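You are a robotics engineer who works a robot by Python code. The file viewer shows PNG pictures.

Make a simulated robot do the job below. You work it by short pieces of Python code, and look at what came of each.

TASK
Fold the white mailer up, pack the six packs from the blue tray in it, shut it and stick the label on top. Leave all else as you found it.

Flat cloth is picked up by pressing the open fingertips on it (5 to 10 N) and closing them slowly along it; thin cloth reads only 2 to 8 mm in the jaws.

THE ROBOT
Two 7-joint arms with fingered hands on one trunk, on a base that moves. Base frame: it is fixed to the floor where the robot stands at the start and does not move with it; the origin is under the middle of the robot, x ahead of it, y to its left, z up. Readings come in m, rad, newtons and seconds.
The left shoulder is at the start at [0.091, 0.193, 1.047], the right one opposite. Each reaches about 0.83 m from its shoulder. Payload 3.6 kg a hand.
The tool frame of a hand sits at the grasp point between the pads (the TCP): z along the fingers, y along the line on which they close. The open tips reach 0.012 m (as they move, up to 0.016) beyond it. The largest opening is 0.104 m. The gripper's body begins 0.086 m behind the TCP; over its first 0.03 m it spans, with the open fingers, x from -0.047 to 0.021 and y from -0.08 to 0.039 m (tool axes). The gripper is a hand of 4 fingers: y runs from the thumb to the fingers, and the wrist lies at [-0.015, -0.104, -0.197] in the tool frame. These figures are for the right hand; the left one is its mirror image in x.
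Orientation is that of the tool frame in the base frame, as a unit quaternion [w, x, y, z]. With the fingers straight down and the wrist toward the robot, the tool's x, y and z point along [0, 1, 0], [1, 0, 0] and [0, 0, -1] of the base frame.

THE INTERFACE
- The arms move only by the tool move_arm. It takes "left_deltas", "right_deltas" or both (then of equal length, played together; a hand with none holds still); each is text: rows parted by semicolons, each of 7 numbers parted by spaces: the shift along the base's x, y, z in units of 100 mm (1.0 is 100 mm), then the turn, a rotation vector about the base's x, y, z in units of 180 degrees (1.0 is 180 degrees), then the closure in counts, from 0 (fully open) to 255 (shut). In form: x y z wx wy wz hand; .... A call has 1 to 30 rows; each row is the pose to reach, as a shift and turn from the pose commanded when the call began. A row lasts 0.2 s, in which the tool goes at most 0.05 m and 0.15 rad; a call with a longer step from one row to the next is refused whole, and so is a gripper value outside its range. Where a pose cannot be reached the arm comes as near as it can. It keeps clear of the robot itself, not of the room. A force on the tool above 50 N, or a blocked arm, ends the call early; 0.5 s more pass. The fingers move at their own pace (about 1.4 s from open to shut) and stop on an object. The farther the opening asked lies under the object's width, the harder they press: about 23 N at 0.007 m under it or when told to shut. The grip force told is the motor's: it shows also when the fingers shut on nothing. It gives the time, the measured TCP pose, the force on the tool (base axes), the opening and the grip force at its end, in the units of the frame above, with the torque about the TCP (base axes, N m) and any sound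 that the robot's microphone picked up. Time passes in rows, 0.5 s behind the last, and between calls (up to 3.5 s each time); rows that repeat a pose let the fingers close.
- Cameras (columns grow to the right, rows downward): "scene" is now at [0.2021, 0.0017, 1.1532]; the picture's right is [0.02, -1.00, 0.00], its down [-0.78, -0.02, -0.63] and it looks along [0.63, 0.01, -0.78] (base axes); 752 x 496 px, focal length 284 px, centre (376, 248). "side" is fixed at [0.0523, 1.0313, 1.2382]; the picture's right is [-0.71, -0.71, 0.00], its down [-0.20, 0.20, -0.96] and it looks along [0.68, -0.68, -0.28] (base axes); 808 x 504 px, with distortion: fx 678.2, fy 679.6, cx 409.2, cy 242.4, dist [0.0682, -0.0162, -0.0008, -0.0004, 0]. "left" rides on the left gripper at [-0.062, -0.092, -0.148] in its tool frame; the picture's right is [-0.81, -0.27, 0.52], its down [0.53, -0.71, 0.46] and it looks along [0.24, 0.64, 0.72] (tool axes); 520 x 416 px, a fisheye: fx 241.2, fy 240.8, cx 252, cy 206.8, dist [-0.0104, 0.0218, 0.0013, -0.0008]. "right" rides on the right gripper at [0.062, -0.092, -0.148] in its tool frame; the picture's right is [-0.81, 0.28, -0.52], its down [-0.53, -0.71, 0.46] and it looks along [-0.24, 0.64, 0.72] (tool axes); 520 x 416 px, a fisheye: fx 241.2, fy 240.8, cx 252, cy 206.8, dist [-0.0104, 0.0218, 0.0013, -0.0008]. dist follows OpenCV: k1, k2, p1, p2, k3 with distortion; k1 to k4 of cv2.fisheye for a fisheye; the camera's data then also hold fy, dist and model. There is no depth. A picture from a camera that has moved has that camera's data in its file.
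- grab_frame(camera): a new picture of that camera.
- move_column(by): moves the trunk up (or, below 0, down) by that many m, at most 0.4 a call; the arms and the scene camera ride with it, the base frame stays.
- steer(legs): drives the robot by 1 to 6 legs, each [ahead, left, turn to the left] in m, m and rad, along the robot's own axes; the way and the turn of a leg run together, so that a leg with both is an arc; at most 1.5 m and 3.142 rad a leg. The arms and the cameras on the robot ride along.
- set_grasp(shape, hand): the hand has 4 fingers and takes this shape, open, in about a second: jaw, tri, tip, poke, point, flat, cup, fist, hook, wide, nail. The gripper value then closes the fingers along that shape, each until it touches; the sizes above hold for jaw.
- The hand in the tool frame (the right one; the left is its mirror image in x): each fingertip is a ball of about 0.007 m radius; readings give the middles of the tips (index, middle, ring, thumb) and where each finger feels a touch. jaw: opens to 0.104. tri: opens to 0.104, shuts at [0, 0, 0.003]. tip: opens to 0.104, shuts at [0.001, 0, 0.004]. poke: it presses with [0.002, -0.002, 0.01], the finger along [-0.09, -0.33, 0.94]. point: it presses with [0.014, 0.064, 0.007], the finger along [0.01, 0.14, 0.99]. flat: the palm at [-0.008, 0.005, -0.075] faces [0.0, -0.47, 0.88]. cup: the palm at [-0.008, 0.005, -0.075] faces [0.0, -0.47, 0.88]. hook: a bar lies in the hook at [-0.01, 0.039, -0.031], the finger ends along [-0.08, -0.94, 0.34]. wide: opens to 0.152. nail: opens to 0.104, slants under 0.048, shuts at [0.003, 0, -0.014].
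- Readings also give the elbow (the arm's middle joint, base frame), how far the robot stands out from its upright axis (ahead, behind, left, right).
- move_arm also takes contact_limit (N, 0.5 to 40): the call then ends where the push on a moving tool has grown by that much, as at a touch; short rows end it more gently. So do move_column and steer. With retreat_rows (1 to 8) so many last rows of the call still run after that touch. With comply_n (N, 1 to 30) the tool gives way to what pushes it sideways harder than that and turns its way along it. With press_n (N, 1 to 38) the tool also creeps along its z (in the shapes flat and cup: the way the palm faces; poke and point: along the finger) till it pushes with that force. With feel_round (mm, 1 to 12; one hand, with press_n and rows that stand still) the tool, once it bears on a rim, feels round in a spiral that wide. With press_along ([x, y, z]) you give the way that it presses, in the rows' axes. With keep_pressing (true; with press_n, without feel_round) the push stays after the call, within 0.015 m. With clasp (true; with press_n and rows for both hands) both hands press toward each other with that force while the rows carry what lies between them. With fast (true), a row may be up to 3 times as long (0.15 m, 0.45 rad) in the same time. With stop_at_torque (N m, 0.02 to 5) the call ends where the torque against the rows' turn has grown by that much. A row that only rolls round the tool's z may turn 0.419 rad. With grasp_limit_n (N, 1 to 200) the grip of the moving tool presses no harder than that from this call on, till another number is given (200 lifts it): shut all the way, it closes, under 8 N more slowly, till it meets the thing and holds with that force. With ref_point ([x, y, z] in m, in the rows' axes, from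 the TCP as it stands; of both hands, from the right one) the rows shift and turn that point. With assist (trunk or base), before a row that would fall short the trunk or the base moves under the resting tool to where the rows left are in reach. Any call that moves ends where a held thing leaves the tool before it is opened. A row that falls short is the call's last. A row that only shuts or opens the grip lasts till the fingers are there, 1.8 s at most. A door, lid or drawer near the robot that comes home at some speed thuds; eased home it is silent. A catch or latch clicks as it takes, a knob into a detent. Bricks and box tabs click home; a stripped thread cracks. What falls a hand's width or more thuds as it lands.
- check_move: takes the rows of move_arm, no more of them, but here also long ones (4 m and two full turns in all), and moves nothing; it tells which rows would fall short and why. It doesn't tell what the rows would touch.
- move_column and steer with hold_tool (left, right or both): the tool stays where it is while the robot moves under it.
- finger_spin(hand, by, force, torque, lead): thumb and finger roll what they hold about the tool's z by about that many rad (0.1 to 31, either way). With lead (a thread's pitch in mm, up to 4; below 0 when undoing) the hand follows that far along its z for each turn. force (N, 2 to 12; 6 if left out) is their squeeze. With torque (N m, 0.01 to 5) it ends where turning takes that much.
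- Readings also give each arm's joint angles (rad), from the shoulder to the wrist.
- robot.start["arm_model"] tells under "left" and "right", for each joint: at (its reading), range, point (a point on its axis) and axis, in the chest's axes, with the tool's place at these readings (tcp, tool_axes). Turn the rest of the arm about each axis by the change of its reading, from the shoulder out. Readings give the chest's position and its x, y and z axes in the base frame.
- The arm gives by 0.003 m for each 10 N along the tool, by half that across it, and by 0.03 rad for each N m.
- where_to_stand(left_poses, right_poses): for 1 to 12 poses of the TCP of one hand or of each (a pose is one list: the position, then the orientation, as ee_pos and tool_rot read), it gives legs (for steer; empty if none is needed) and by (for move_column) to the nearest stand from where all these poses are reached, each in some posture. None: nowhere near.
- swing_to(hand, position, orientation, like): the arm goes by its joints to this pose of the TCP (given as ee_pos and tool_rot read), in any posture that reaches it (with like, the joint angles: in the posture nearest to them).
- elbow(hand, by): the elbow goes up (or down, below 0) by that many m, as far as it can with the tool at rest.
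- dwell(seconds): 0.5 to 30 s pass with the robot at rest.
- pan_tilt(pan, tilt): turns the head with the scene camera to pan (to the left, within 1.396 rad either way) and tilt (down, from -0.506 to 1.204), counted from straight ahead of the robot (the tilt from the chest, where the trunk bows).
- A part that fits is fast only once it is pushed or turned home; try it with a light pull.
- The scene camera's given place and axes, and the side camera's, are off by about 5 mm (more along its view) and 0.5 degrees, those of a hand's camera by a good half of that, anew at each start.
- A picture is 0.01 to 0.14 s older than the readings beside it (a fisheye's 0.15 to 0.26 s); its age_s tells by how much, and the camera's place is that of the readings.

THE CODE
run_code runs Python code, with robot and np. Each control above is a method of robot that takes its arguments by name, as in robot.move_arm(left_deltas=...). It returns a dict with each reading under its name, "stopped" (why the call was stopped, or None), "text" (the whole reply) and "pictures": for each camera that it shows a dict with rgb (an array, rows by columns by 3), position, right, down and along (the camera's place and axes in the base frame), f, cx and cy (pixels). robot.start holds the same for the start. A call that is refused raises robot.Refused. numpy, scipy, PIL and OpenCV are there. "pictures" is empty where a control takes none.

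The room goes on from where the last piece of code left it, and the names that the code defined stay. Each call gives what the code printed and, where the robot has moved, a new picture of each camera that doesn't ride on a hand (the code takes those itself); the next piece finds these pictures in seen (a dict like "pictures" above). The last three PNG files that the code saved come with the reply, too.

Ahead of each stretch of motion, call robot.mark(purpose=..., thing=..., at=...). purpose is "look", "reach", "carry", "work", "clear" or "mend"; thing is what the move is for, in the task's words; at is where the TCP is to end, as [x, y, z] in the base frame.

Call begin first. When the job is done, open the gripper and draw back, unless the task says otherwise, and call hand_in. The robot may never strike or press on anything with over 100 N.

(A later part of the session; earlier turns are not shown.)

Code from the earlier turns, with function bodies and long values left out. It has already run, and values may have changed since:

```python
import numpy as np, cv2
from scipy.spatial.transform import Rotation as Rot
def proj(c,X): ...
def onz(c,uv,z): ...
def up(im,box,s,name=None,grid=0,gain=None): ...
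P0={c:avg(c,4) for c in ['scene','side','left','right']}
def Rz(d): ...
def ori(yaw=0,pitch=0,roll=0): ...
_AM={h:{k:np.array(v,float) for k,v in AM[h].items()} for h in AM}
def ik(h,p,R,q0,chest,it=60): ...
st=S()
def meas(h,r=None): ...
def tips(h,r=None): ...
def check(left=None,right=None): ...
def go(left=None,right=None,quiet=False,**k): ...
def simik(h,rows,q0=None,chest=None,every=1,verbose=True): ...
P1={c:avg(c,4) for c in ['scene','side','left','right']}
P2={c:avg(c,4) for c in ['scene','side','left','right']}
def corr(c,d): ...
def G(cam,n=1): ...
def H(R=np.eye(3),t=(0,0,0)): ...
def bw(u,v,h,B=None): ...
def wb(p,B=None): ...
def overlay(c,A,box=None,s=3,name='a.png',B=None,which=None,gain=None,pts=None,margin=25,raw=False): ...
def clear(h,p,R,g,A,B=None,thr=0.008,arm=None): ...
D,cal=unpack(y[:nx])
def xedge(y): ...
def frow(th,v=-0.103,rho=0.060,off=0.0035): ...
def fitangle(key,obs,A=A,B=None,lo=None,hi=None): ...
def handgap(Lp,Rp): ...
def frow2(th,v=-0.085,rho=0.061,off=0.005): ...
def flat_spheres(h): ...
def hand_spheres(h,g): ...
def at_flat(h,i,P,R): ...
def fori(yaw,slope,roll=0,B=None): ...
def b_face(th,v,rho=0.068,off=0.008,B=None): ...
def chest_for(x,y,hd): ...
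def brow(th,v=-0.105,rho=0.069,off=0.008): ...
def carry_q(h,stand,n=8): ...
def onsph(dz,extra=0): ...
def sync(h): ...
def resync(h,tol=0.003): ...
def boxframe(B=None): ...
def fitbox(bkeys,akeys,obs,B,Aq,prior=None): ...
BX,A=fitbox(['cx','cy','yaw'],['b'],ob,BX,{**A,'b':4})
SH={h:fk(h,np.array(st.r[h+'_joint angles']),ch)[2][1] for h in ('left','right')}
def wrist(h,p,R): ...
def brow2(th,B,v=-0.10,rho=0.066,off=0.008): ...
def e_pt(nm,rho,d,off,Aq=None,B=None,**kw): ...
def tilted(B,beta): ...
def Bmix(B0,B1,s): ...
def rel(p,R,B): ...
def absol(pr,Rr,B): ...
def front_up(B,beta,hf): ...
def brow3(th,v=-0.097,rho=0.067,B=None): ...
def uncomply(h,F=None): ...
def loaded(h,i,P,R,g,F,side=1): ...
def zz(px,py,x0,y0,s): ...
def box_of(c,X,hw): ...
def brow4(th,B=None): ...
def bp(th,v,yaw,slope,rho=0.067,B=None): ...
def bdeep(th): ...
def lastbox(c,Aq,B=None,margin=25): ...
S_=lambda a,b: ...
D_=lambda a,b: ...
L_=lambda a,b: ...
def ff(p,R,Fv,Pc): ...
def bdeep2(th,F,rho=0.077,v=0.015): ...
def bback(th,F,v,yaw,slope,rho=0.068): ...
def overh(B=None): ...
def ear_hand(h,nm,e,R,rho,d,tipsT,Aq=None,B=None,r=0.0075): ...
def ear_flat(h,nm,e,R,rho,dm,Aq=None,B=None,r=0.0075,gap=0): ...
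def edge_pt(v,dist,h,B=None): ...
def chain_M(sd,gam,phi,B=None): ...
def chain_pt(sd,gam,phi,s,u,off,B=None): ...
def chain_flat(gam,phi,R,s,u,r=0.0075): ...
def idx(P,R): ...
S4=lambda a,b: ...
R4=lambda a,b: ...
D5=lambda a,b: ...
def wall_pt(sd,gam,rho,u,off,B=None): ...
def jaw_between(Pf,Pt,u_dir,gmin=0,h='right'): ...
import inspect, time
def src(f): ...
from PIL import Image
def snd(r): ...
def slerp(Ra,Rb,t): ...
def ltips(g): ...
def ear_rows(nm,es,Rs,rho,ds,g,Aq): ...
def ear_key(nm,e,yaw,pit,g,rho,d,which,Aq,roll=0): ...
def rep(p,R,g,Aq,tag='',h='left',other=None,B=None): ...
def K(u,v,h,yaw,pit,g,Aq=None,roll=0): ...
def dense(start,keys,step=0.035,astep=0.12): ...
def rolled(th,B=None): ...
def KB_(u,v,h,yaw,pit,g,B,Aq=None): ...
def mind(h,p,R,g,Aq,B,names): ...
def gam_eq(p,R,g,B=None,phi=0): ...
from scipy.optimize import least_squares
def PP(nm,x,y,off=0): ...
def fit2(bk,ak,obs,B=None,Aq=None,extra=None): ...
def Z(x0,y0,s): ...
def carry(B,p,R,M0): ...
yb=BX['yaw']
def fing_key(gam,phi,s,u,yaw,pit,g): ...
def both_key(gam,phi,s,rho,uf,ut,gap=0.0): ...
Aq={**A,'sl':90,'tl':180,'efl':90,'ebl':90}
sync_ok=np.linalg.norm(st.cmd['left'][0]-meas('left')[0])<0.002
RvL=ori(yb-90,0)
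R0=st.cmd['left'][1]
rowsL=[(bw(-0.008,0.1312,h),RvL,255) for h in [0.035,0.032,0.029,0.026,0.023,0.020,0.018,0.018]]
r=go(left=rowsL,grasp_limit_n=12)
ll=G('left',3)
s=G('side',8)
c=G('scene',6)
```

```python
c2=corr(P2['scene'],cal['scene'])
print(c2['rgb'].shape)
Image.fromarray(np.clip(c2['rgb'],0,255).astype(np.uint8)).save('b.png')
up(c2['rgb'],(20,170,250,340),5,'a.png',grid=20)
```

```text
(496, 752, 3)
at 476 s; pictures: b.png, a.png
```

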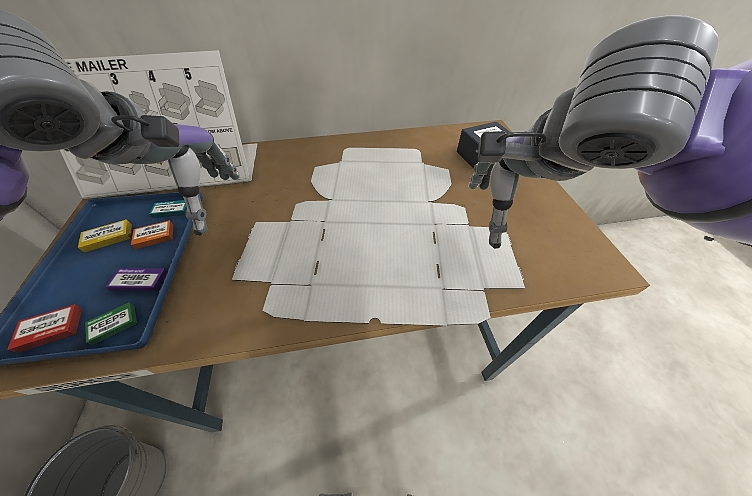

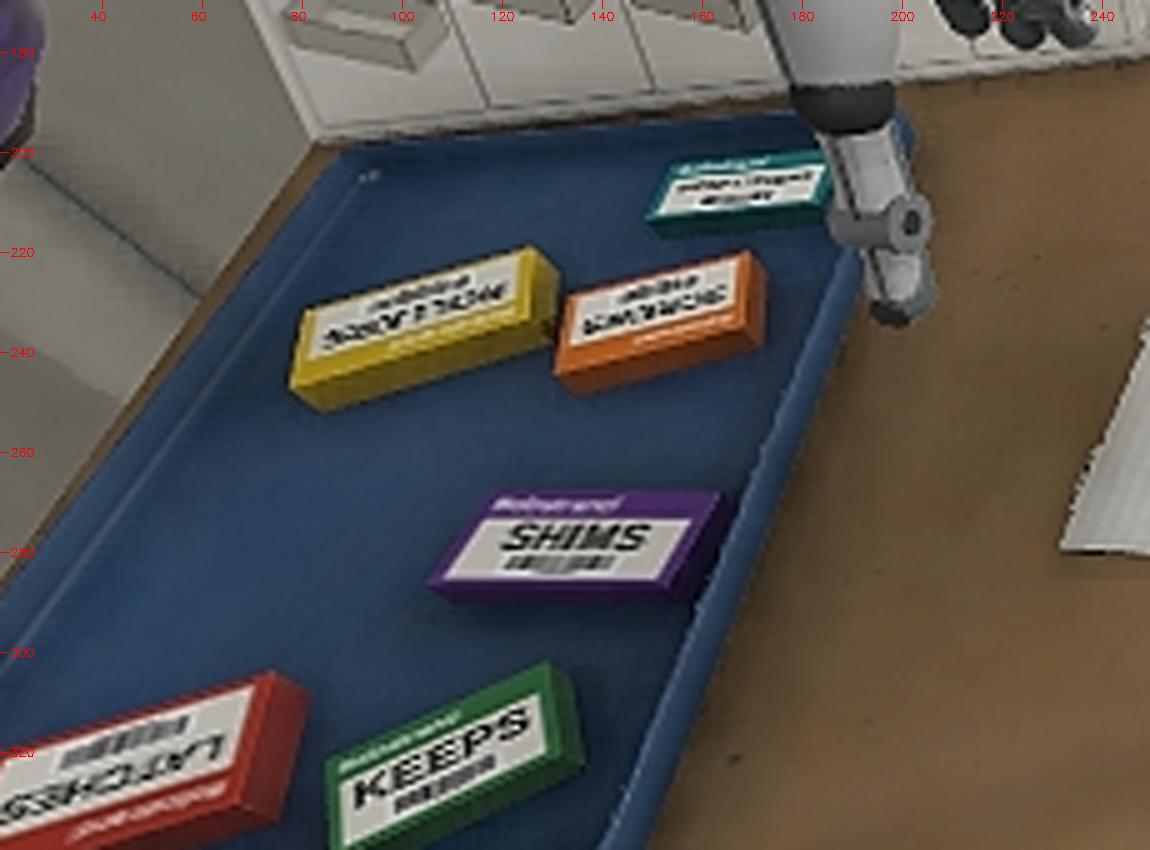

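```python
zs=Z(180,305,4); zc=Z(20,170,5)
S={'teal':dict(A=(237,149),B=(418,67),C=(499,95),D=(322,176),a=(238,183),d=(322,213),c=(499,127)),
'orange':dict(A=(397,230),B=(518,134),C=(659,158),D=(543,260),d=(544,305),c=(660,200)),
'yellow':dict(A=(77,375),B=(251,227),C=(405,251),D=(243,404),a=(80,428),d=(246,458),c=(406,300)),
'purple':dict(A=(695,331),B=(929,219),C=(1036,265),D=(804,379),a=(696,374),d=(804,426),c=(1036,306)),
'green':dict(A=(1021,474),B=(1054,340),C=(1215,352),D=(1199,486),a=(1021,517),d=(1195,532)),
'red':dict(A=(678,658),B=(828,466),C=(1031,511),D=(907,710),a=(680,722),d=(905,779),c=(1029,565))}
C_={'teal':dict(A=(675,157),D=(645,219),d=(668,238)),
'yellow':dict(A=(303,310),B=(532,245),C=(520,322),D=(287,385),d=(322,413),c=(552,345),b=(560,272)),
'orange':dict(A=(570,293),B=(750,250),C=(744,328),D=(552,372),d=(582,396),c=(765,348)),
'purple':dict(A=(495,490),B=(722,492),C=(665,588),D=(428,585),c=(688,605)),
'green':dict(A=(326,760),B=(548,660),C=(565,755),c=(585,770),b=(570,682)),
'red':dict(B=(275,670),C=(240,812),c=(275,825),b=(308,690))}
SG={'a':(1,1),'b':(1,-1),'c':(-1,-1),'d':(-1,1)}
def pk_corner(q,k,z0):
    cx,cy,yaw,W,L,Hh=q; sx,sy=SG[k.lower()]
    return np.array([cx,cy,z0+(Hh if k.isupper() else 0)])+Rz(yaw)@np.array([sx*W/2,sy*L/2,0])
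init={'teal':(0.75,0.57),'orange':(0.67,0.57),'yellow':(0.67,0.67),'purple':(0.55,0.54),'green':(0.46,0.53),'red':(0.46,0.63)}
names=list(init)
def res(x):
    out=[]
    for i,n in enumerate(names):
        q=x[1+6*i:7+6*i]
        for k,px in S[n].items(): out.append(np.ravel(proj(s,pk_corner(q,k,x[0])))-zs(*px))
        for k,px in C_[n].items(): out.append(0.7*(np.ravel(proj(c2,pk_corner(q,k,x[0])))-zc(*px)))
    return np.concatenate(out)
x0=[0.853]+sum([[*init[n],10,0.045,0.09,0.02] for n in names],[])
o=least_squares(res,x0,x_scale=[.01]+[.01,.01,5,.01,.01,.01]*6,loss='soft_l1')
z0=o.x[0]; PK={n:o.x[1+6*i:7+6*i].copy() for i,n in enumerate(names)}
print('z0',round(z0,4),'rms',np.sqrt(np.mean(o.fun**2)).round(2), np.abs(o.fun).max().round(1))
for n in names: print(n,PK[n].round(4))
```

```text
z0 0.8549 rms 0.36 1.2
teal [0.7703 0.572  9.7263 0.0387 0.0795 0.0123]
orange [ 0.6848  0.5711 23.4588  0.0503  0.0741  0.0146]
yellow [ 0.6777  0.6743 27.8927  0.0501  0.0892  0.0166]
purple [0.5652 0.5408 1.1258 0.0437 0.0942 0.0129]
green [ 0.4733  0.5367 35.7375  0.0445  0.0694  0.0126]
red [ 0.4609  0.6431 24.1401  0.0544  0.0845  0.0165]
at 476 s; pictures: none, as the robot has not moved
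```

```python
rim={'back':[(0,205),(400,36)],'front':[(912,796),(1280,478)],'right':[(430,36),(1280,312)],'left':[(0,470),(620,796)]}
RIM={k:[np.ravel(onz(s,zs(*q),0.868))[:2] for q in v] for k,v in rim.items()}
for k,v in RIM.items(): print(k,np.round(v,3).tolist())
def dline(P,ab):
    a,b=ab; t=(b-a)/np.linalg.norm(b-a); return abs(t[0]*(P[1]-a[1])-t[1]*(P[0]-a[0]))
def gfor(w): return float(np.clip((0.1176-(w+0.014))/0.1026*255,0,255))
def pk_dist(P,q):
    l=Rz(-q[2])[:2,:2]@(P[:2]-q[:2]); d=np.abs(l)-[q[3]/2,q[4]/2]; return np.linalg.norm(np.maximum(d,0))+min(d.max(),0)
def grasp_pose(n,z=0.8665):
    q=PK[n]; R=ori(q[2],0); return np.array([q[0],q[1],z])-R[:,0]*0.005,R
for n in names:
    p,R=grasp_pose(n); g=gfor(PK[n][3]+0.02); T=p+ltips(g)@R.T
    print(n,round(g),'rim',round(min(dline(t,RIM[k]) for t in T for k in RIM)-0.007,3),'others',round(min(pk_dist(t,PK[m]) for t in T for m in names if m!=n)-0.007,3),'reach',round(np.linalg.norm(wrist('left',p,R)-SH['left']),3))
print(st.r['chest position'], st.r['left_joint angles'], st.r['right_joint angles'])
print(_AM['left']['range'], _AM['right']['range'])
```

```text
back [[0.796, 0.688], [0.823, 0.525]]
front [[0.401, 0.686], [0.423, 0.534]]
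right [[0.815, 0.517], [0.477, 0.465]]
left [[0.654, 0.759], [0.444, 0.729]]
teal 112 rim 0.0 others 0.01 reach 0.573
orange 83 rim 0.051 others 0.015 reach 0.498
yellow 83 rim 0.045 others 0.046 reach 0.558
purple 99 rim 0.038 others 0.013 reach 0.423
green 97 rim 0.01 others 0.023 reach 0.334
red 73 rim 0.004 others 0.056 reach 0.428
[0.2346, 0.0466, 1.2324] [1.447, 0.628, -1.21, 1.344, 1.796, -1.391, -1.438] [1.929, 0.272, -2.084, 1.731, -1.518, 1.765, 0.264]
[[-1.1519  2.9671]
 [-0.4014  2.5656]
 [-2.5656  2.5656]
 [ 0.0349  2.5133]
 [-2.8623  2.8623]
 [-2.0071  2.0071]
 [-3.002   3.002 ]] [[-1.1519  2.9671]
 [-0.4014  2.5656]
 [-2.5656  2.5656]
 [ 0.0349  2.5133]
 [-2.8623  2.8623]
 [-2.0071  2.0071]
 [-3.002   3.002 ]]
at 476 s; pictures: none, as the robot has not moved
```

```python
BT=dict(cx=0.600,cy=0.105,yaw=9.5,z=0.852)
def KT(u,v,h,yaw,pit,g,B=BT,roll=0,Aq=None): return (bw(u,v,h,B),ori(B['yaw']+yaw,pit,roll),g,Aq or A)
pr,Rr=meas('right')
def simrep(h,keys,start,q0=None,show_=True):
    rows=dense(start,keys,step=0.04,astep=0.13); o=simik(h,[k[:3] for k in rows],q0,None,verbose=False)
    j=0
    for k,a in zip(rows,o):
        if j<len(keys) and np.allclose(k[0],keys[j][0]) and np.allclose(k[1],keys[j][1]):
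            if show_: print(j,np.round(a[0],2),'err %.3f %.1f'%(a[1],a[2]),'elb',np.round(a[3][3],2),'reach %.2f'%np.linalg.norm(wrist(h,k[0],k[1])-SH[h]))
            j+=1
    Q=np.array([a[0] for a in o]); rg=_AM[h]['range']; print(' rows',len(rows),'maxerr %.3f %.1f'%(max(a[1] for a in o),max(a[2] for a in o)),'margin',np.minimum(Q-rg[:,0],rg[:,1]-Q).min(0).round(2),'max dq',np.abs(np.diff(Q,axis=0)).max().round(2))
    return rows,o
keys=[(pr+[0,0,0.1],Rr,0,A),(np.array([0.66,-0.16,1.02]),ori(-40,10),60,A),(np.array([0.70,-0.20,1.03]),ori(10,20),128,A),
      KT(0.11,-0.04,0.36,0,12,128),KT(0.115,-0.04,0.295,0,8,255),KT(0.085,-0.04,0.28,0,45,255),KT(0.07,-0.04,0.235,0,88,255),KT(0.02,-0.08,0.25,15,75,128),
      KT(0.06,-0.23,0.18,60,45,255),KT(0.125,-0.2,0.15,70,40,255),KT(0.06,-0.135,0.145,70,40,255),KT(0.0,-0.135,0.12,70,40,255),KT(-0.04,-0.17,0.17,40,40,100),KT(-0.07,-0.03,0.16,0,40,60)]
rows,o=simrep('right',keys,(pr,Rr,0,A))
```

```text
0 [ 2.19  0.3  -2.06  1.87 -1.3   1.82  0.25] err 0.000 0.0 elb [ 0.59 -0.16  1.28] reach 0.40
1 [ 2.5   0.94 -2.29  2.41 -2.19  1.71 -0.83] err 0.000 0.0 elb [ 0.5  -0.35  1.31] reach 0.27
2 [ 2.19  1.65 -1.97  2.38 -2.57  0.82 -2.02] err 0.000 0.0 elb [ 0.34 -0.45  1.21] reach 0.28
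3 [ 2.41  0.57 -1.54  1.97 -1.97  1.52 -1.74] err 0.000 0.0 elb [ 0.56 -0.24  1.34] reach 0.38
4 [ 2.31  0.57 -1.62  1.99 -2.03  1.46 -1.69] err 0.000 0.0 elb [ 0.57 -0.24  1.32] reach 0.38
5 [ 2.54  0.37 -2.22  2.44 -2.78  1.71 -0.87] err 0.000 0.0 elb [ 0.56 -0.19  1.37] reach 0.26
6 [ 2.52 -0.02 -2.45  2.3  -2.8   2.   -0.54] err 0.051 26.8 elb [ 0.55 -0.07  1.37] reach 0.35
7 [ 2.59  0.03 -2.45  2.49 -2.8   2.   -0.48] err 0.067 23.0 elb [ 0.55 -0.09  1.39] reach 0.24
8 [ 2.29  1.42 -2.35  1.82 -2.85 -0.69 -2.13] err 0.000 0.0 elb [ 0.4  -0.43  1.23] reach 0.41
9 [ 2.15  1.03 -2.33  1.44 -2.77 -0.9  -2.13] err 0.000 0.0 elb [ 0.5  -0.36  1.24] reach 0.49
10 [ 2.18  1.14 -2.33  1.84 -2.73 -0.6  -2.26] err 0.000 0.0 elb [ 0.48 -0.39  1.24] reach 0.41
11 [ 2.11  1.28 -2.34  2.02 -2.77 -0.53 -2.38] err 0.000 0.0 elb [ 0.44 -0.41  1.22] reach 0.37
12 [ 2.44  1.82 -2.56  2.43 -2.67 -0.05 -2.51] err 0.012 3.7 elb [ 0.29 -0.45  1.18] reach 0.24
13 [ 2.44  1.75 -2.56  2.43 -2.06 -0.03 -2.82] err 0.134 44.3 elb [ 0.31 -0.45  1.19] reach 0.21
 rows 73 maxerr 0.134 44.3 margin [0.33 0.38 0.01 0.02 0.01 0.01 0.07] max dq 2.41
at 476 s; pictures: none, as the robot has not moved
```

```python
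print(robot.start['right_joint angles'], robot.start['left_joint angles'], robot.start['right_ee_pos'], robot.start['right_tool_rot'])
BT=dict(cx=0.650,cy=0.113,yaw=9.5,z=0.852)
def KT(u,v,h,yaw,pit,g,B=None,roll=0,Aq=None):
    B=B or BT; return (bw(u,v,h,B),ori(B['yaw']+yaw,pit,roll),g,Aq or A)
Wt=(np.array([0.72,-0.19,1.06]),ori(20,25),128,A)
keys=[KT(0.09,-0.04,0.36,0,15,128),KT(0.115,-0.04,0.295,0,10,255),KT(0.085,-0.04,0.28,0,45,255),KT(0.07,-0.04,0.235,0,88,255),KT(0.02,-0.08,0.25,15,75,128),
      KT(0.06,-0.23,0.18,60,45,255),KT(0.125,-0.2,0.15,70,40,255),KT(0.06,-0.135,0.145,70,40,255),KT(0.0,-0.135,0.12,70,40,255),KT(-0.04,-0.17,0.19,50,40,100),KT(-0.05,0.0,0.2,10,40,60),KT(-0.07,0.0,0.14,10,40,60),KT(-0.075,0.0,0.08,10,40,60)]
for q0 in ([1.0,0.9,-0.8,2.1,2.3,-0.8,-1.2],[1.0,0.9,-0.8,2.1,-0.8,0.8,1.9],robot.start['right_joint angles']):
    o=simik('right',[Wt[:3]]*12,np.array(q0),None,verbose=False); q=o[-1][0]; print('WAIT',np.round(q,2),round(o[-1][1],3),np.round(o[-1][3][3],2))
    simrep('right',keys,Wt,q)
```

```text
[2.283, 0.773, -0.88, 2.162, -1.758, 2.011, -1.93] [2.058, 0.995, -0.583, 2.094, 1.353, -2.011, 0.848] [0.4567, -0.1434, 1.0551] [-0.001, 0.707, 0.707, 0.0]
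WAIT [ 0.12  2.37 -0.36  2.29  2.48  0.53 -0.35] 0.0 [ 0.4  -0.35  1.43]
0 [-0.06  2.51  0.44  1.94  2.69 -0.1   0.04] err 0.050 32.6 elb [ 0.45 -0.29  1.45] reach 0.40
1 [-0.27  2.51  0.49  1.87  2.69 -0.04 -0.02] err 0.050 32.6 elb [ 0.49 -0.28  1.41] reach 0.42
2 [-1.    2.46  0.95  2.31  2.69  1.53 -1.07] err 0.025 20.1 elb [ 0.57 -0.28  1.25] reach 0.31
3 [-1.    2.46  0.74  2.23  2.29  1.62 -1.01] err 0.047 18.7 elb [ 0.56 -0.28  1.25] reach 0.38
4 [-1.09  2.42  0.7   2.37  2.2   1.76 -1.02] err 0.000 0.0 elb [ 0.56 -0.29  1.22] reach 0.28
5 [-0.56  2.24  0.11  1.63  1.03  1.04  0.58] err 0.000 0.0 elb [ 0.5  -0.35  1.31] reach 0.45
6 [-0.89  2.48  0.32  1.16  0.92  1.18  0.83] err 0.000 0.0 elb [ 0.56 -0.28  1.27] reach 0.53
7 [-0.77  2.34  0.41  1.63  0.9   0.86  0.62] err 0.000 0.0 elb [ 0.53 -0.32  1.29] reach 0.45
8 [-0.77  2.2   0.38  1.83  0.89  0.77  0.46] err 0.000 0.0 elb [ 0.51 -0.35  1.28] reach 0.41
9 [ 0.12  1.7  -0.19  2.3   0.91  0.22  0.41] err 0.000 0.0 elb [ 0.37 -0.44  1.25] reach 0.30
10 [ 0.35 -0.09 -0.79  2.43 -0.77 -1.21  0.34] err 0.029 5.4 elb [ 0.28 -0.09  0.92] reach 0.22
11 [ 0.17  0.1  -0.79  2.43 -0.82 -0.99  0.55] err 0.015 2.8 elb [ 0.24 -0.16  0.92] reach 0.24
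12 [ 0.08  0.21 -0.74  2.37 -0.83 -0.84  0.69] err 0.000 0.0 elb [ 0.22 -0.2   0.92] reach 0.28
 rows 57 maxerr 0.054 32.6 margin [0.01 0.03 1.6  0.07 0.15 0.13 1.87] max dq 0.9
WAIT [ 0.33  2.02 -0.33  2.29 -0.02 -0.38  1.93] 0.0 [ 0.37 -0.42  1.35]
0 [-0.96  2.49  1.81  1.97  0.99 -1.55  1.3 ] err 0.025 3.7 elb [ 0.57 -0.26  1.29] reach 0.40
1 [-0.86  2.49  1.48  1.92  1.03 -1.26  1.36] err 0.018 5.2 elb [ 0.56 -0.26  1.31] reach 0.42
2 [-1.04  2.56  1.34  2.27  0.14 -1.64  1.78] err 0.000 0.0 elb [ 0.58 -0.24  1.25] reach 0.31
3 [-1.14  2.56  0.81  2.14 -0.88 -1.77  2.08] err 0.030 12.7 elb [ 0.58 -0.25  1.22] reach 0.38
4 [-1.08  2.42  0.7   2.37 -0.94 -1.76  2.13] err 0.000 0.0 elb [ 0.56 -0.29  1.22] reach 0.28
5 [-1.14  1.73  1.2   2.09 -1.46 -0.03  2.76] err 0.031 21.3 elb [ 0.41 -0.43  1.22] reach 0.45
6 [-1.11  2.25  0.94  1.16  0.35  1.    1.1 ] err 0.000 0.0 elb [ 0.53 -0.33  1.22] reach 0.53
7 [-0.97  2.16  0.79  1.63  0.51  0.7   0.88] err 0.000 0.0 elb [ 0.51 -0.35  1.24] reach 0.45
8 [-0.95  2.05  0.69  1.83  0.57  0.63  0.69] err 0.000 0.0 elb [ 0.49 -0.38  1.24] reach 0.41
9 [-0.48  1.53  0.51  2.3  -0.08  0.14  1.34] err 0.000 0.0 elb [ 0.35 -0.45  1.21] reach 0.30
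10 [-1.14  2.51  1.18  2.44  0.01 -1.46  1.86] err 0.057 8.5 elb [ 0.58 -0.26  1.22] reach 0.22
11 [-1.14  2.51  0.83  2.44 -0.35 -1.44  2.1 ] err 0.054 12.0 elb [ 0.57 -0.26  1.21] reach 0.24
12 [-1.14  2.51  0.73  2.49 -0.35 -1.44  2.13] err 0.041 15.5 elb [ 0.57 -0.26  1.21] reach 0.28
 rows 57 maxerr 0.060 21.3 margin [0.01 0.01 0.76 0.02 1.34 0.13 0.24] max dq 1.75
WAIT [ 1.42  1.67 -1.17  2.29 -2.45  0.55 -2.17] 0.0 [ 0.34 -0.45  1.24]
0 [ 2.1   0.51 -1.23  1.9  -2.22  1.69 -1.91] err 0.000 0.0 elb [ 0.58 -0.22  1.27] reach 0.40
1 [ 2.1   0.52 -1.42  1.82 -2.19  1.51 -1.88] err 0.000 0.0 elb [ 0.58 -0.22  1.27] reach 0.42
2 [ 2.5   0.42 -2.22  2.27 -2.83  1.55 -0.96] err 0.000 0.1 elb [ 0.56 -0.2   1.36] reach 0.31
3 [ 2.44 -0.05 -2.51  2.1  -2.85  1.98 -0.52] err 0.041 22.8 elb [ 0.56 -0.06  1.35] reach 0.38
4 [ 2.56  0.04 -2.51  2.4  -2.85  1.98 -0.45] err 0.049 22.1 elb [ 0.55 -0.09  1.38] reach 0.28
5 [ 2.12  1.27 -2.18  1.63 -2.8  -0.75 -2.11] err 0.000 0.0 elb [ 0.45 -0.41  1.23] reach 0.45
6 [ 2.05  0.87 -2.26  1.16 -2.74 -1.01 -2.07] err 0.000 0.0 elb [ 0.54 -0.33  1.22] reach 0.53
7 [ 2.14  1.   -2.3   1.63 -2.68 -0.69 -2.23] err 0.000 0.0 elb [ 0.51 -0.36  1.24] reach 0.45
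8 [ 2.09  1.14 -2.31  1.84 -2.7  -0.6  -2.35] err 0.000 0.0 elb [ 0.48 -0.39  1.22] reach 0.41
9 [ 1.33  1.59 -1.33  2.3  -2.85 -0.14 -2.15] err 0.000 0.2 elb [ 0.36 -0.45  1.22] reach 0.30
10 [ 0.58  0.46 -0.34  2.43 -2.61  1.04 -2.86] err 0.053 26.9 elb [ 0.38 -0.26  0.95] reach 0.22
11 [ 0.36  0.46 -0.3   2.43 -2.61  0.91 -2.86] err 0.046 28.9 elb [ 0.32 -0.27  0.94] reach 0.24
12 [ 0.2   0.46 -0.27  2.43 -2.61  0.85 -2.86] err 0.048 30.5 elb [ 0.28 -0.28  0.94] reach 0.28
 rows 57 maxerr 0.065 32.3 margin [0.32 0.35 0.06 0.08 0.01 0.02 0.14] max dq 2.32
at 476 s; pictures: none, as the robot has not moved
```

```python
for k,v in _AM['right'].items(): print(k,np.round(v,3).tolist() if not isinstance(v,dict) else v)
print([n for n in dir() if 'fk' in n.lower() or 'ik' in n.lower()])
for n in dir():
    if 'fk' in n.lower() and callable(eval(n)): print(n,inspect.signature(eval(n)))
print(robot.start['arm_model']['right'].keys() if isinstance(robot.start['arm_model']['right'],dict) else robot.start['arm_model']['right'])
print(st.r['chest position'],st.r['chest axes'])
```

```text
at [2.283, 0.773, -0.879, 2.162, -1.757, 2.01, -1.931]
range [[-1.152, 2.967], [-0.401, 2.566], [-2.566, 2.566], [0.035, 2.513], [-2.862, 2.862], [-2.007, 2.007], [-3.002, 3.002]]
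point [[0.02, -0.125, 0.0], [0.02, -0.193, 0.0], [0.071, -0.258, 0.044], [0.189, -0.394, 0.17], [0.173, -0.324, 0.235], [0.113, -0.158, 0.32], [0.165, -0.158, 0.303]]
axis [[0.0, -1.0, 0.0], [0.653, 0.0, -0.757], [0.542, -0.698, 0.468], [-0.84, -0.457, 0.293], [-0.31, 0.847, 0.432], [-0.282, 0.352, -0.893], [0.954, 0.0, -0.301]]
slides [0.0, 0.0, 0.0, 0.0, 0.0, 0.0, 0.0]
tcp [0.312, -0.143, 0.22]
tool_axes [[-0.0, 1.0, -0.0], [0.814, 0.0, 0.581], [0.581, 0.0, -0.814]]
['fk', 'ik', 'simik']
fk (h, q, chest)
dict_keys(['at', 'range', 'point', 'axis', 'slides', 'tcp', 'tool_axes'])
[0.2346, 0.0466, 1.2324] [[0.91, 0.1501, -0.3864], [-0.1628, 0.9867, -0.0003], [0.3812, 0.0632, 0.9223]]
at 476 s; pictures: none, as the robot has not moved
```

```python
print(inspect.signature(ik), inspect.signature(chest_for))
def chest_now(): return H(np.array(st.r['chest axes']).T,np.array(st.r['chest position']))
def rotm(a,t):
    a=a/np.linalg.norm(a); Kx=np.array([[0,-a[2],a[1]],[a[2],0,-a[0]],[-a[1],a[0],0]]); return np.eye(3)+np.sin(t)*Kx+(1-np.cos(t))*Kx@Kx
def fk2(h,q,CH):
    m=_AM[h]; R=np.eye(3); t=np.zeros(3); P=[];Ax=[]
    for i in range(7):
        P.append(R@m['point'][i]+t); Ax.append(R@m['axis'][i]); Ri=rotm(np.array(m['axis'][i],float),q[i]-m['at'][i]); pi=np.array(m['point'][i]); t=R@(pi-Ri@pi)+t; R=R@Ri
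    Rc,tc=CH[:3,:3],CH[:3,3]
    return Rc@(R@m['tcp']+t)+tc, Rc@R@np.array(m['tool_axes']).T, np.array(P)@Rc.T+tc, np.array(Ax)@Rc.T
CH=chest_now(); p_,R_,P_,_=fk2('right',st.r['right_joint angles'],CH); print(p_.round(3),meas('right')[0],np.degrees(np.linalg.norm(Rot.from_matrix(R_@meas('right')[1].T).as_rotvec())).round(2),P_[3].round(3),st.r['right_elbow'])
def ik2(h,p,R,q,CH,n=60):
    rg=_AM[h]['range']; q=np.array(q,float)
    for _ in range(n):
        p_,R_,P_,Ax=fk2(h,q,CH); e=np.r_[p-p_,0.3*Rot.from_matrix(R@R_.T).as_rotvec()]
        if np.linalg.norm(e)<2e-4: return q,P_[3]
        J=np.vstack([np.cross(Ax,p_-P_).T,0.3*Ax.T]); dq=J.T@np.linalg.solve(J@J.T+1e-4*np.eye(6),e); dq*=min(1,0.4/np.abs(dq).max())
        q=np.clip(q+dq,rg[:,0]+0.03,rg[:,1]-0.03)
    return None,None
rng=np.random.default_rng(0)
def ikall(h,p,R,CH=None,n=40):
    CH=chest_now() if CH is None else CH; rg=_AM[h]['range']; out=[]
    for _ in range(n):
        q0=np.array([rng.uniform(-0.3,2.5),rng.uniform(0,1.6),rng.uniform(-2.3,1),rng.uniform(1,2.3),rng.uniform(-2.7,2.7),rng.uniform(-1.6,1.6),rng.uniform(-2.7,2.7)])
        q,e=ik2(h,p,R,q0,CH,40)
        if q is not None and q[1]<2.0: out.append((q,e,np.minimum(q-rg[:,0],rg[:,1]-q).min()))
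    return sorted(out,key=lambda a:a[1][2])
t0=time.time()
for j in (1,2,3,6,8,11):
    o=ikall('right',keys[j][0],keys[j][1]); print('key',j,len(o))
    for q,e,m in o[::max(1,len(o)//6)]: print('   ',q.round(1),e.round(2),round(m,2))
print(time.time()-t0)
```

```text
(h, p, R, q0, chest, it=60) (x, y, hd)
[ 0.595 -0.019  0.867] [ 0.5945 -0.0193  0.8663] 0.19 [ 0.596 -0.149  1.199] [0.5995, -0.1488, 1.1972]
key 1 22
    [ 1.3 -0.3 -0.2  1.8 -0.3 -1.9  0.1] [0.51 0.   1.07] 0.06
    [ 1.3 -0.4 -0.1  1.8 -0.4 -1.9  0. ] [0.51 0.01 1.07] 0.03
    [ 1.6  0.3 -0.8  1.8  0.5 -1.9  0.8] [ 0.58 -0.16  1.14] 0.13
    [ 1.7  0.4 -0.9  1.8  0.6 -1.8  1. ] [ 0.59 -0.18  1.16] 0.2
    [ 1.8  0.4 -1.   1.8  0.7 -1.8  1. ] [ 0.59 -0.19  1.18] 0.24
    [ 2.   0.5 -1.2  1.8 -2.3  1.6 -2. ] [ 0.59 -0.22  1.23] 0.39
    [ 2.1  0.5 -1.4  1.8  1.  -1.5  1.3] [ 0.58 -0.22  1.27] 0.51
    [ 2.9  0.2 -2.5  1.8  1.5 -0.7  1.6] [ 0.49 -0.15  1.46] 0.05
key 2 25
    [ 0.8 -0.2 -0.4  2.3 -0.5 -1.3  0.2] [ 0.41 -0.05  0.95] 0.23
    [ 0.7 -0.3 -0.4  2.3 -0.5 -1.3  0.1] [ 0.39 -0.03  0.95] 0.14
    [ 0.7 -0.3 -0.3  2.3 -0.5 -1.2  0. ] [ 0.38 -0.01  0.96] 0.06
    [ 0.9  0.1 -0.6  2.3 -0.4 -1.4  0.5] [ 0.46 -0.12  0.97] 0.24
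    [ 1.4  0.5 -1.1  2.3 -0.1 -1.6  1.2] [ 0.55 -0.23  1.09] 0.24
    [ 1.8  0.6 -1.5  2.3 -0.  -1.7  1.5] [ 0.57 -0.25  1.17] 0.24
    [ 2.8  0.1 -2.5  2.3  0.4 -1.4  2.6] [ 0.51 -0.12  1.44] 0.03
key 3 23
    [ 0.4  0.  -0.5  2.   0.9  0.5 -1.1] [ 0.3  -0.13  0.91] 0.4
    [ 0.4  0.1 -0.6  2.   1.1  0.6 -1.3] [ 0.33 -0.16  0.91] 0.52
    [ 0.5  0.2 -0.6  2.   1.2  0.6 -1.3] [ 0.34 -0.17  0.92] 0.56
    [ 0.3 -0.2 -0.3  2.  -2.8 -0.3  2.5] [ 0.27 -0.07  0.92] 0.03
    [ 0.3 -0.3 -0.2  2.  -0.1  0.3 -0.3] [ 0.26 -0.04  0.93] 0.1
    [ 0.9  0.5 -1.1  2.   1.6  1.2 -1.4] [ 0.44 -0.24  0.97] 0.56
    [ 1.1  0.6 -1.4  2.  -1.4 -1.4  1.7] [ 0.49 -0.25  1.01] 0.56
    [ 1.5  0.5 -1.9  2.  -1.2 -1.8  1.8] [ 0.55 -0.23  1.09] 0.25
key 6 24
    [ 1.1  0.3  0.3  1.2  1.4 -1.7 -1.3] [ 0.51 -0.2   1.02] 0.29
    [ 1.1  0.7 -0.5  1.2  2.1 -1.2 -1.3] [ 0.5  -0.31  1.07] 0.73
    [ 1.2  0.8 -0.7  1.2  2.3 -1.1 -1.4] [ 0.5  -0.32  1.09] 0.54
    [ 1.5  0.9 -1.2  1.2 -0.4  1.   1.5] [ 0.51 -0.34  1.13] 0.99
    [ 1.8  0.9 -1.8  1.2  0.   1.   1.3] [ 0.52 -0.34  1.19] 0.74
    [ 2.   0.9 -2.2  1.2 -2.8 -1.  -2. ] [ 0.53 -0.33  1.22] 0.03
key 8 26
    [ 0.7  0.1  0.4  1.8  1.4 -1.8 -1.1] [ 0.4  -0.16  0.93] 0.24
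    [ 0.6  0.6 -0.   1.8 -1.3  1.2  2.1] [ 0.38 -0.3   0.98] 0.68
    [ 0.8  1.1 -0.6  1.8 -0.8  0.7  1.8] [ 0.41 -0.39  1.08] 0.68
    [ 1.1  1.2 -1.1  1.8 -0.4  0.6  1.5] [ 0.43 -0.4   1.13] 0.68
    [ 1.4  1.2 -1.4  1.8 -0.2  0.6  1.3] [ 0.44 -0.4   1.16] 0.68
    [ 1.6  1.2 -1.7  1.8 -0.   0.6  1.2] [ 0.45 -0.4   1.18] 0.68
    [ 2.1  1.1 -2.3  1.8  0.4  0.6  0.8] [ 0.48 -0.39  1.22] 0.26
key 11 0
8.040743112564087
at 476 s; pictures: none, as the robot has not moved
```

```python
print(ori(0,0,20).round(2))
uncomply('right'); pr,Rr=st.cmd['right']; pm,Rm=meas('right'); print(wb(pr).round(4),wb(pm).round(4))
keysR=[(pm+[0,0,0.03],Rm,0,A),(pm+[0.0,-0.01,0.085],Rm,0,A),(np.array([0.64,-0.10,1.0]),ori(-70,8),40,A),(np.array([0.70,-0.17,1.05]),ori(-30,12),90,A),(np.array([0.73,-0.17,1.10]),ori(9.5,15),128,A)]
RR=dense((pr,Rr,0,A),keysR,step=0.04,astep=0.13)
# left: carry the box by its left wall
pl,Rl=st.cmd['left']; M0=boxframe(BX); pl=pl+[0,0,0.003]
n0=5; nT=len(RR)-n0
LR=[(pl,Rl,255)]*n0; Bs=[BX]*n0
nm=9
for j in range(1,nT+1):
    t=min(1,j/nm); t=t*t*(3-2*t); B={k:BX[k]+(BT[k]-BX[k])*t for k in BT}; LR.append((*carry(B,pl,Rl,M0),255)); Bs.append(B)
for k,q,B in zip(RR,LR,Bs): print(np.round(k[0],3),clear('right',*k[:3],A,B,thr=0.012),handgap(q,k[:3])[0],round(np.linalg.norm(wrist('right',k[0],k[1])-SH['right']),2))
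print(check(left=LR,right=[k[:3] for k in RR])[:300])
```

```text
[[ 0.    1.    0.  ]
 [ 0.94  0.    0.34]
 [ 0.34  0.   -0.94]]
[ 0.0011 -0.1259  0.0119] [ 0.0014 -0.1244  0.0143]
[ 0.594 -0.019  0.896]  0.105 0.42
[ 0.594 -0.024  0.924]  0.129 0.41
[ 0.594 -0.029  0.951]  0.153 0.4
[ 0.604 -0.043  0.961]  0.164 0.39
[ 0.613 -0.058  0.971]  0.174 0.38
[ 0.622 -0.072  0.981]  0.185 0.36
[ 0.631 -0.086  0.99 ]  0.199 0.35
[ 0.64 -0.1   1.  ]  0.214 0.34
[ 0.65  -0.112  1.008]  0.228 0.33
[ 0.66  -0.123  1.017]  0.244 0.31
[ 0.67  -0.135  1.025]  0.259 0.3
[ 0.68  -0.147  1.033]  0.275 0.29
[ 0.69  -0.158  1.042]  0.292 0.29
[ 0.7  -0.17  1.05]  0.311 0.29
[ 0.705 -0.17   1.058]  0.323 0.28
[ 0.71  -0.17   1.067]  0.336 0.28
[ 0.715 -0.17   1.075]  0.35 0.28
[ 0.72  -0.17   1.083]  0.365 0.29
[ 0.725 -0.17   1.092]  0.381 0.3
[ 0.73 -0.17  1.1 ]  0.398 0.31
check: every row is in reach
left fingertips at the last pose, as now bent (base frame): [[0.616, 0.228, 0.869], [0.633, 0.231, 0.869], [0.649, 0.234, 0.874], [0.619, 0.249, 0.87]]
right fingertips at the last pose, as now bent (base frame): [[0.784, -0.155, 1.112], [0.789, -0.171, 1.112], [0.791, -0.188, 1.116], [0.678, -0.178, 1.085]]
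every row is in reach
left fingertips at the last pose, as now bent (base frame): [[0.616, 0.228, 0.869], [0.633, 0.231, 0.869], [0.649, 0.234, 0.874], [0.619, 0.249, 0.87]]
right fingertips at the last pose, as now bent (base frame): [[0.784, -0.155, 1.112], [0.789, -0.171, 1.112], [0.791, -0.188,
at 478 s; pictures: scene, side
```

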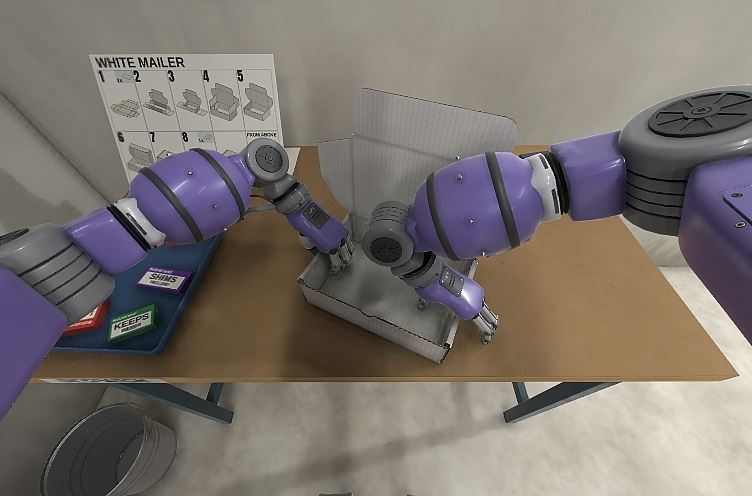

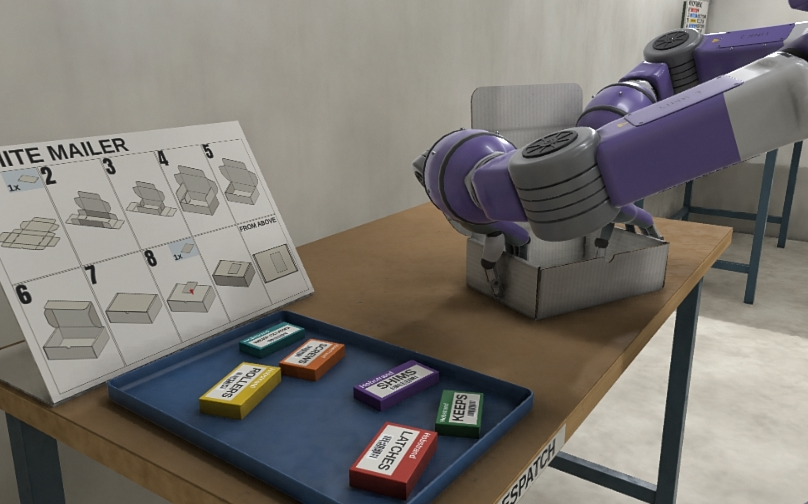

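```python
LR=[(p+[0,0,0.0008],R,g) for p,R,g in LR]
robot.mark(purpose='carry', thing='folded white mailer, set square for packing', at=[float(x) for x in LR[-1][0]])
r=go(left=LR,right=[k[:3] for k in RR]); snd(r); resync('right')
c=G('scene',4); s=G('side',3)
overlay(c,A,B=BT,name='a.png',s=3); overlay(s,A,B=BT,name='b.png',s=3)
```

```text
t 483.5 stopped: None
  left p [0.6194 0.2407 0.8743] F [-0.5, -0.8, 1.7] T [-0.01, -0.01, -0.11] w 0.0089 gf 11.9 q [1.337, 0.873, -1.203, 1.703, 1.679, -1.073, -0.955]
  right p [ 0.7294 -0.1697  1.1015] F [0.6, 0.5, -0.2] T [0.0, -0.02, 0.0] w 0.0502 gf 0.1 q [2.541, 1.428, -2.039, 2.264, -2.183, 1.028, -2.119]
  extra {'left_touch': [[-0.0069, 0.0052, 0.0029], [0.0129, 0.0066, 0.0045], [0.0271, 0.0075, -0.0023], [0.0001, -0.003, 0.0024]], "left joints allow a turn about the tool's z of": [2.443, -2.269], "right joints allow a turn about the tool's z of": [5.585, -0.524]}
  SOUND: []
   right tracking [-0.0006  0.0003  0.0015] 0.36
at 483 s; pictures: scene, side, a.png, b.png
```

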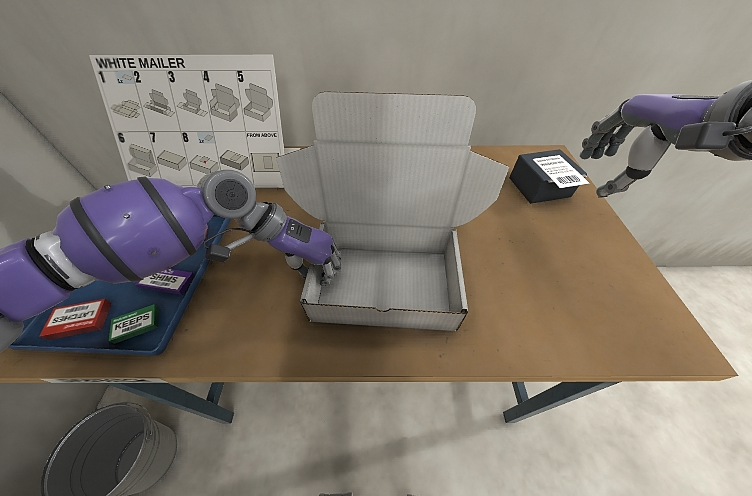

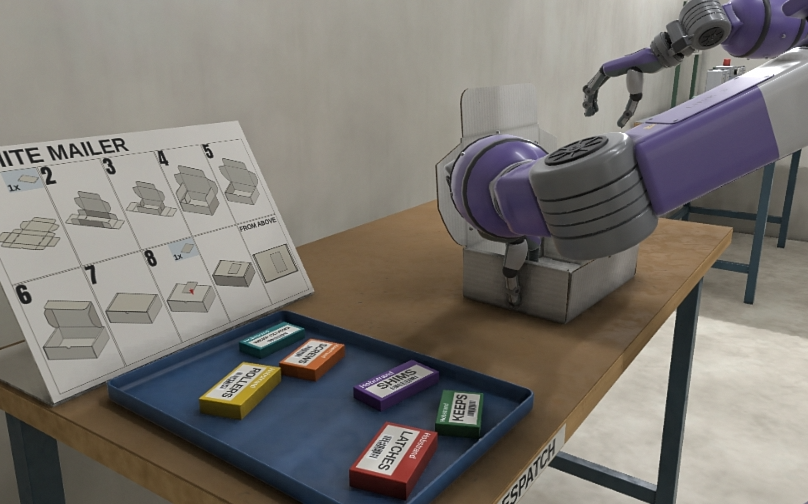

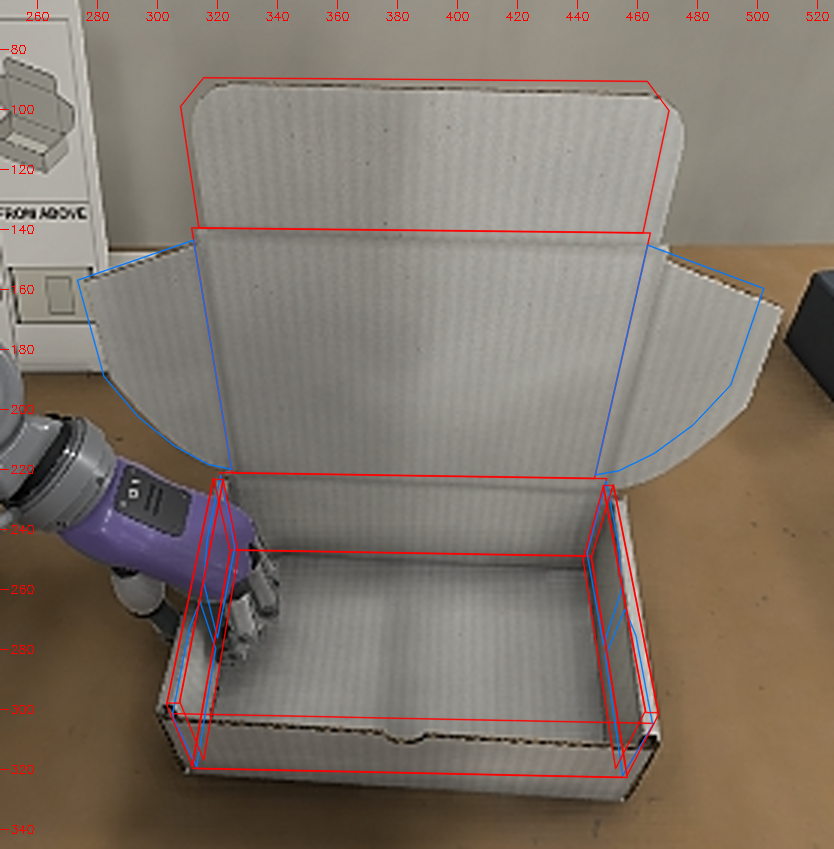

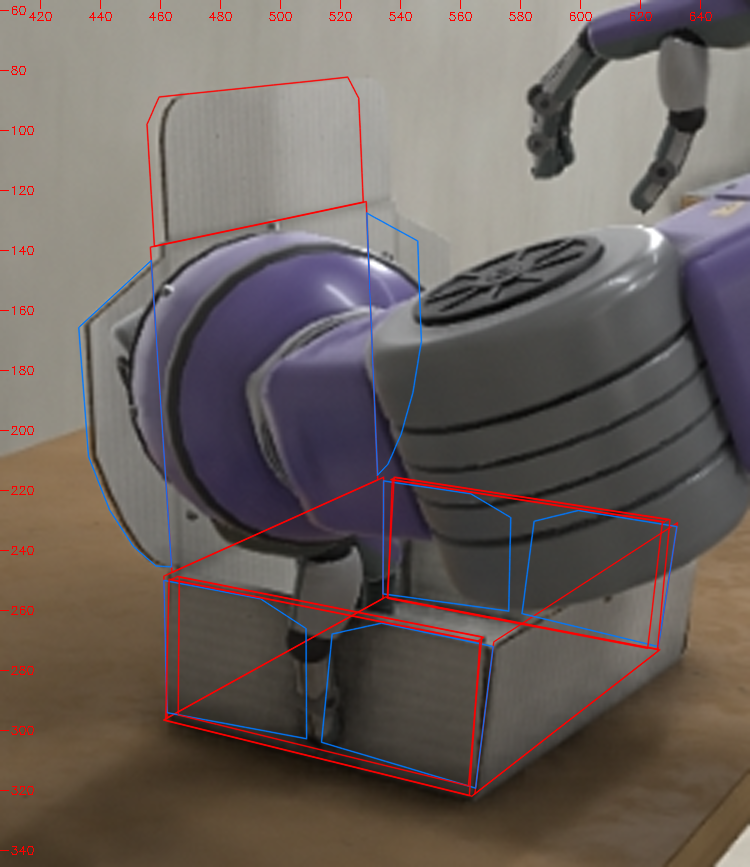

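```python
bx=lastbox(c,A,BT); z1=Z(bx[0],bx[1],3); bs=lastbox(s,A,BT); z4=Z(bs[0],bs[1],3)
obs=[(c,z1(163,717),PP('f',-0.0778,0.1296)),(c,z1(652,748),PP('f',-0.0778,-0.1296)),(c,z1(186,773),PP('floor',-0.0878,0.1331,-0.0015)),(c,z1(626,801),PP('floor',-0.0878,-0.1331,-0.0015)),
     (c,z1(79,282),PP('dl',0.138,0.069)),(c,z1(782,309),PP('dr',0.138,-0.069)),(c,z1(607,491),PP('lid',0,-0.1214)),(c,z1(230,472),PP('lid',0,0.1214)),
     (s,z4(476,797),PP('floor',-0.0878,0.1346,-0.0015)),(s,z4(88,325),PP('dl',0.138,0.069)),(s,z4(686,650),PP('floor',-0.0878,-0.1331,-0.0015))]
Bn,An=fit2(['cx','cy','yaw'],['f','b','lid'],obs,B=BT)
BX.update({k:float(Bn[k]) for k in ('cx','cy','yaw')}); A.update({k:float(An[k]) for k in ['f','b','lid']}); yb=BX['yaw']
overlay(c,A,name='a.png',s=3)
print(wb(meas('left')[0]).round(4))
```

```text
{'cx': 0.6422, 'cy': 0.111, 'yaw': 7.0397} {'f': 86.5, 'b': 85.6, 'lid': 0.4} res [ 0.3  0.4 -0.1 -0.3  0.   0.5 -0.4  0.3  2.   0.1 -0.1 -0.2 -1.3 -0.1  2.8  0.5 -0.5  2.1  0.4  0.1 -0.8  2.8]
[-0.0068  0.1315  0.0223]
at 483 s; pictures: a.png
```

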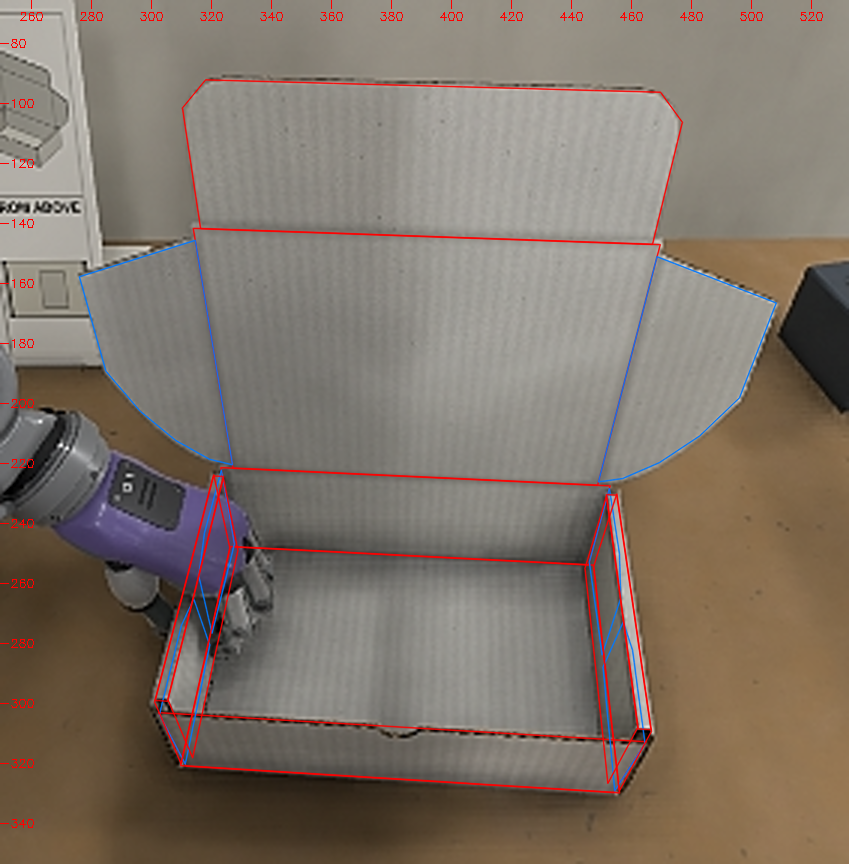

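```python
from scipy.interpolate import PchipInterpolator, CubicSpline
def flow(wps,vmax=0.042,wmax=0.135,v0=0.014,v1=0.010,acc=0.010,gmax=36):
    "rows on a smooth curve through (p,R,g) waypoints; eased at both ends"
    P=np.array([w[0] for w in wps],float); Rs=Rot.from_matrix([w[1] for w in wps]); Gs=np.array([w[2] for w in wps],float)
    d=np.maximum.reduce([np.linalg.norm(np.diff(P,axis=0),axis=1),(Rs[1:]*Rs[:-1].inv()).magnitude()*vmax/wmax*0.6,np.full(len(P)-1,1e-4)])
    s=np.r_[0,np.cumsum(d)]; fp=PchipInterpolator(s,P); rvs=[np.zeros(3)]
    for i in range(1,len(P)): rvs.append((Rs[i]*Rs[0].inv()).as_rotvec())
    fr=PchipInterpolator(s,np.array(rvs)); fg=PchipInterpolator(s,Gs)
    ss=np.linspace(0,s[-1],1500); X=fp(ss); Rr_=Rot.from_rotvec(fr(ss))*Rs[0]; Gg=fg(ss)
    dl=np.linalg.norm(np.diff(X,axis=0),axis=1); da=(Rr_[1:]*Rr_[:-1].inv()).magnitude(); L=np.r_[0,np.cumsum(dl)]; Lm=(L[1:]+L[:-1])/2
    v=np.minimum.reduce([np.full(len(dl),vmax),np.sqrt(v0**2+2*acc*Lm),np.sqrt(v1**2+2*acc*0.6*(L[-1]-Lm))])
    T=np.r_[0,np.cumsum(np.maximum.reduce([dl/v,da/wmax,np.abs(np.diff(Gg))/gmax])+1e-9)]
    n=int(np.ceil(T[-1])); sj=np.interp(np.arange(1,n+1)*T[-1]/n,T,ss)
    return [(fp(x),(Rot.from_rotvec(fr(x))*Rs[0]).as_matrix(),float(np.clip(fg(x),0,255))) for x in sj]
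def W(x,y,z,yaw,pit,g,roll=0): return (np.array([x,y,z],float),ori(yaw,pit,roll),g)
def audit(h,rows,Aq=None,thr=0.008,every=1):
    for i,(p,R,g) in enumerate(rows):
        cl=clear(h,p,R,g,Aq or A,thr=thr)
        if cl or i%every==0: print(i,np.round(p,3),round(g),cl,'reach %.2f'%np.linalg.norm(wrist(h,p,R)-SH[h]))
def chk(**k):
    import io,contextlib
    with contextlib.redirect_stdout(io.StringIO()): t=check(**k)
    print('CHECK:',' | '.join(l for l in t.split('\n') if 'fingertips' not in l)[:700]); return 'every row is in reach' in t
pl,Rl=st.cmd['left']
pg,Rg=grasp_pose('red'); pg=pg+Rg[:,1]*0.002; gr=gfor(PK['red'][3]+0.018)
rows=[(pl+[0,0,0.002],Rl,220),(pl+[0,0,0.006],Rl,185)]
rows+=flow([rows[-1],(pl+[0,0.002,0.05],Rl,160),(pl+[-0.005,0.025,0.085],Rot.from_euler('z',8,degrees=True).as_matrix()@Rl,140),W(0.575,0.40,0.975,-35,0,110),W(0.50,0.57,0.965,10,0,85),(pg+[0,0,0.06],Rg,gr)])
audit('left',rows,every=2); chk(left=rows)
```

```text
0 [0.62  0.241 0.876] 220 index/efl:4 middle/efl:7 middle/ebl:3 ring/ebl:3 index/sl:7 middle/sl:6 ring/sl:7 thumb/sl:5 index/il:0 middle/il:-0 ring/il:-0 reach 0.44
1 [0.62  0.241 0.88 ] 185 index/il:6 middle/il:7 ring/il:7 reach 0.44
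2 [0.62  0.241 0.899] 174 index/il:8 reach 0.43
4 [0.617 0.261 0.956] 142  reach 0.41
6 [0.603 0.313 0.969] 126  reach 0.38
8 [0.586 0.369 0.974] 115  reach 0.37
10 [0.565 0.425 0.975] 106  reach 0.36
12 [0.542 0.481 0.973] 97  reach 0.36
14 [0.515 0.539 0.968] 89  reach 0.37
16 [0.487 0.597 0.956] 82  reach 0.39
18 [0.47  0.63  0.934] 78  reach 0.40
CHECK: every row is in reach
at 483 s; pictures: scene, side
```

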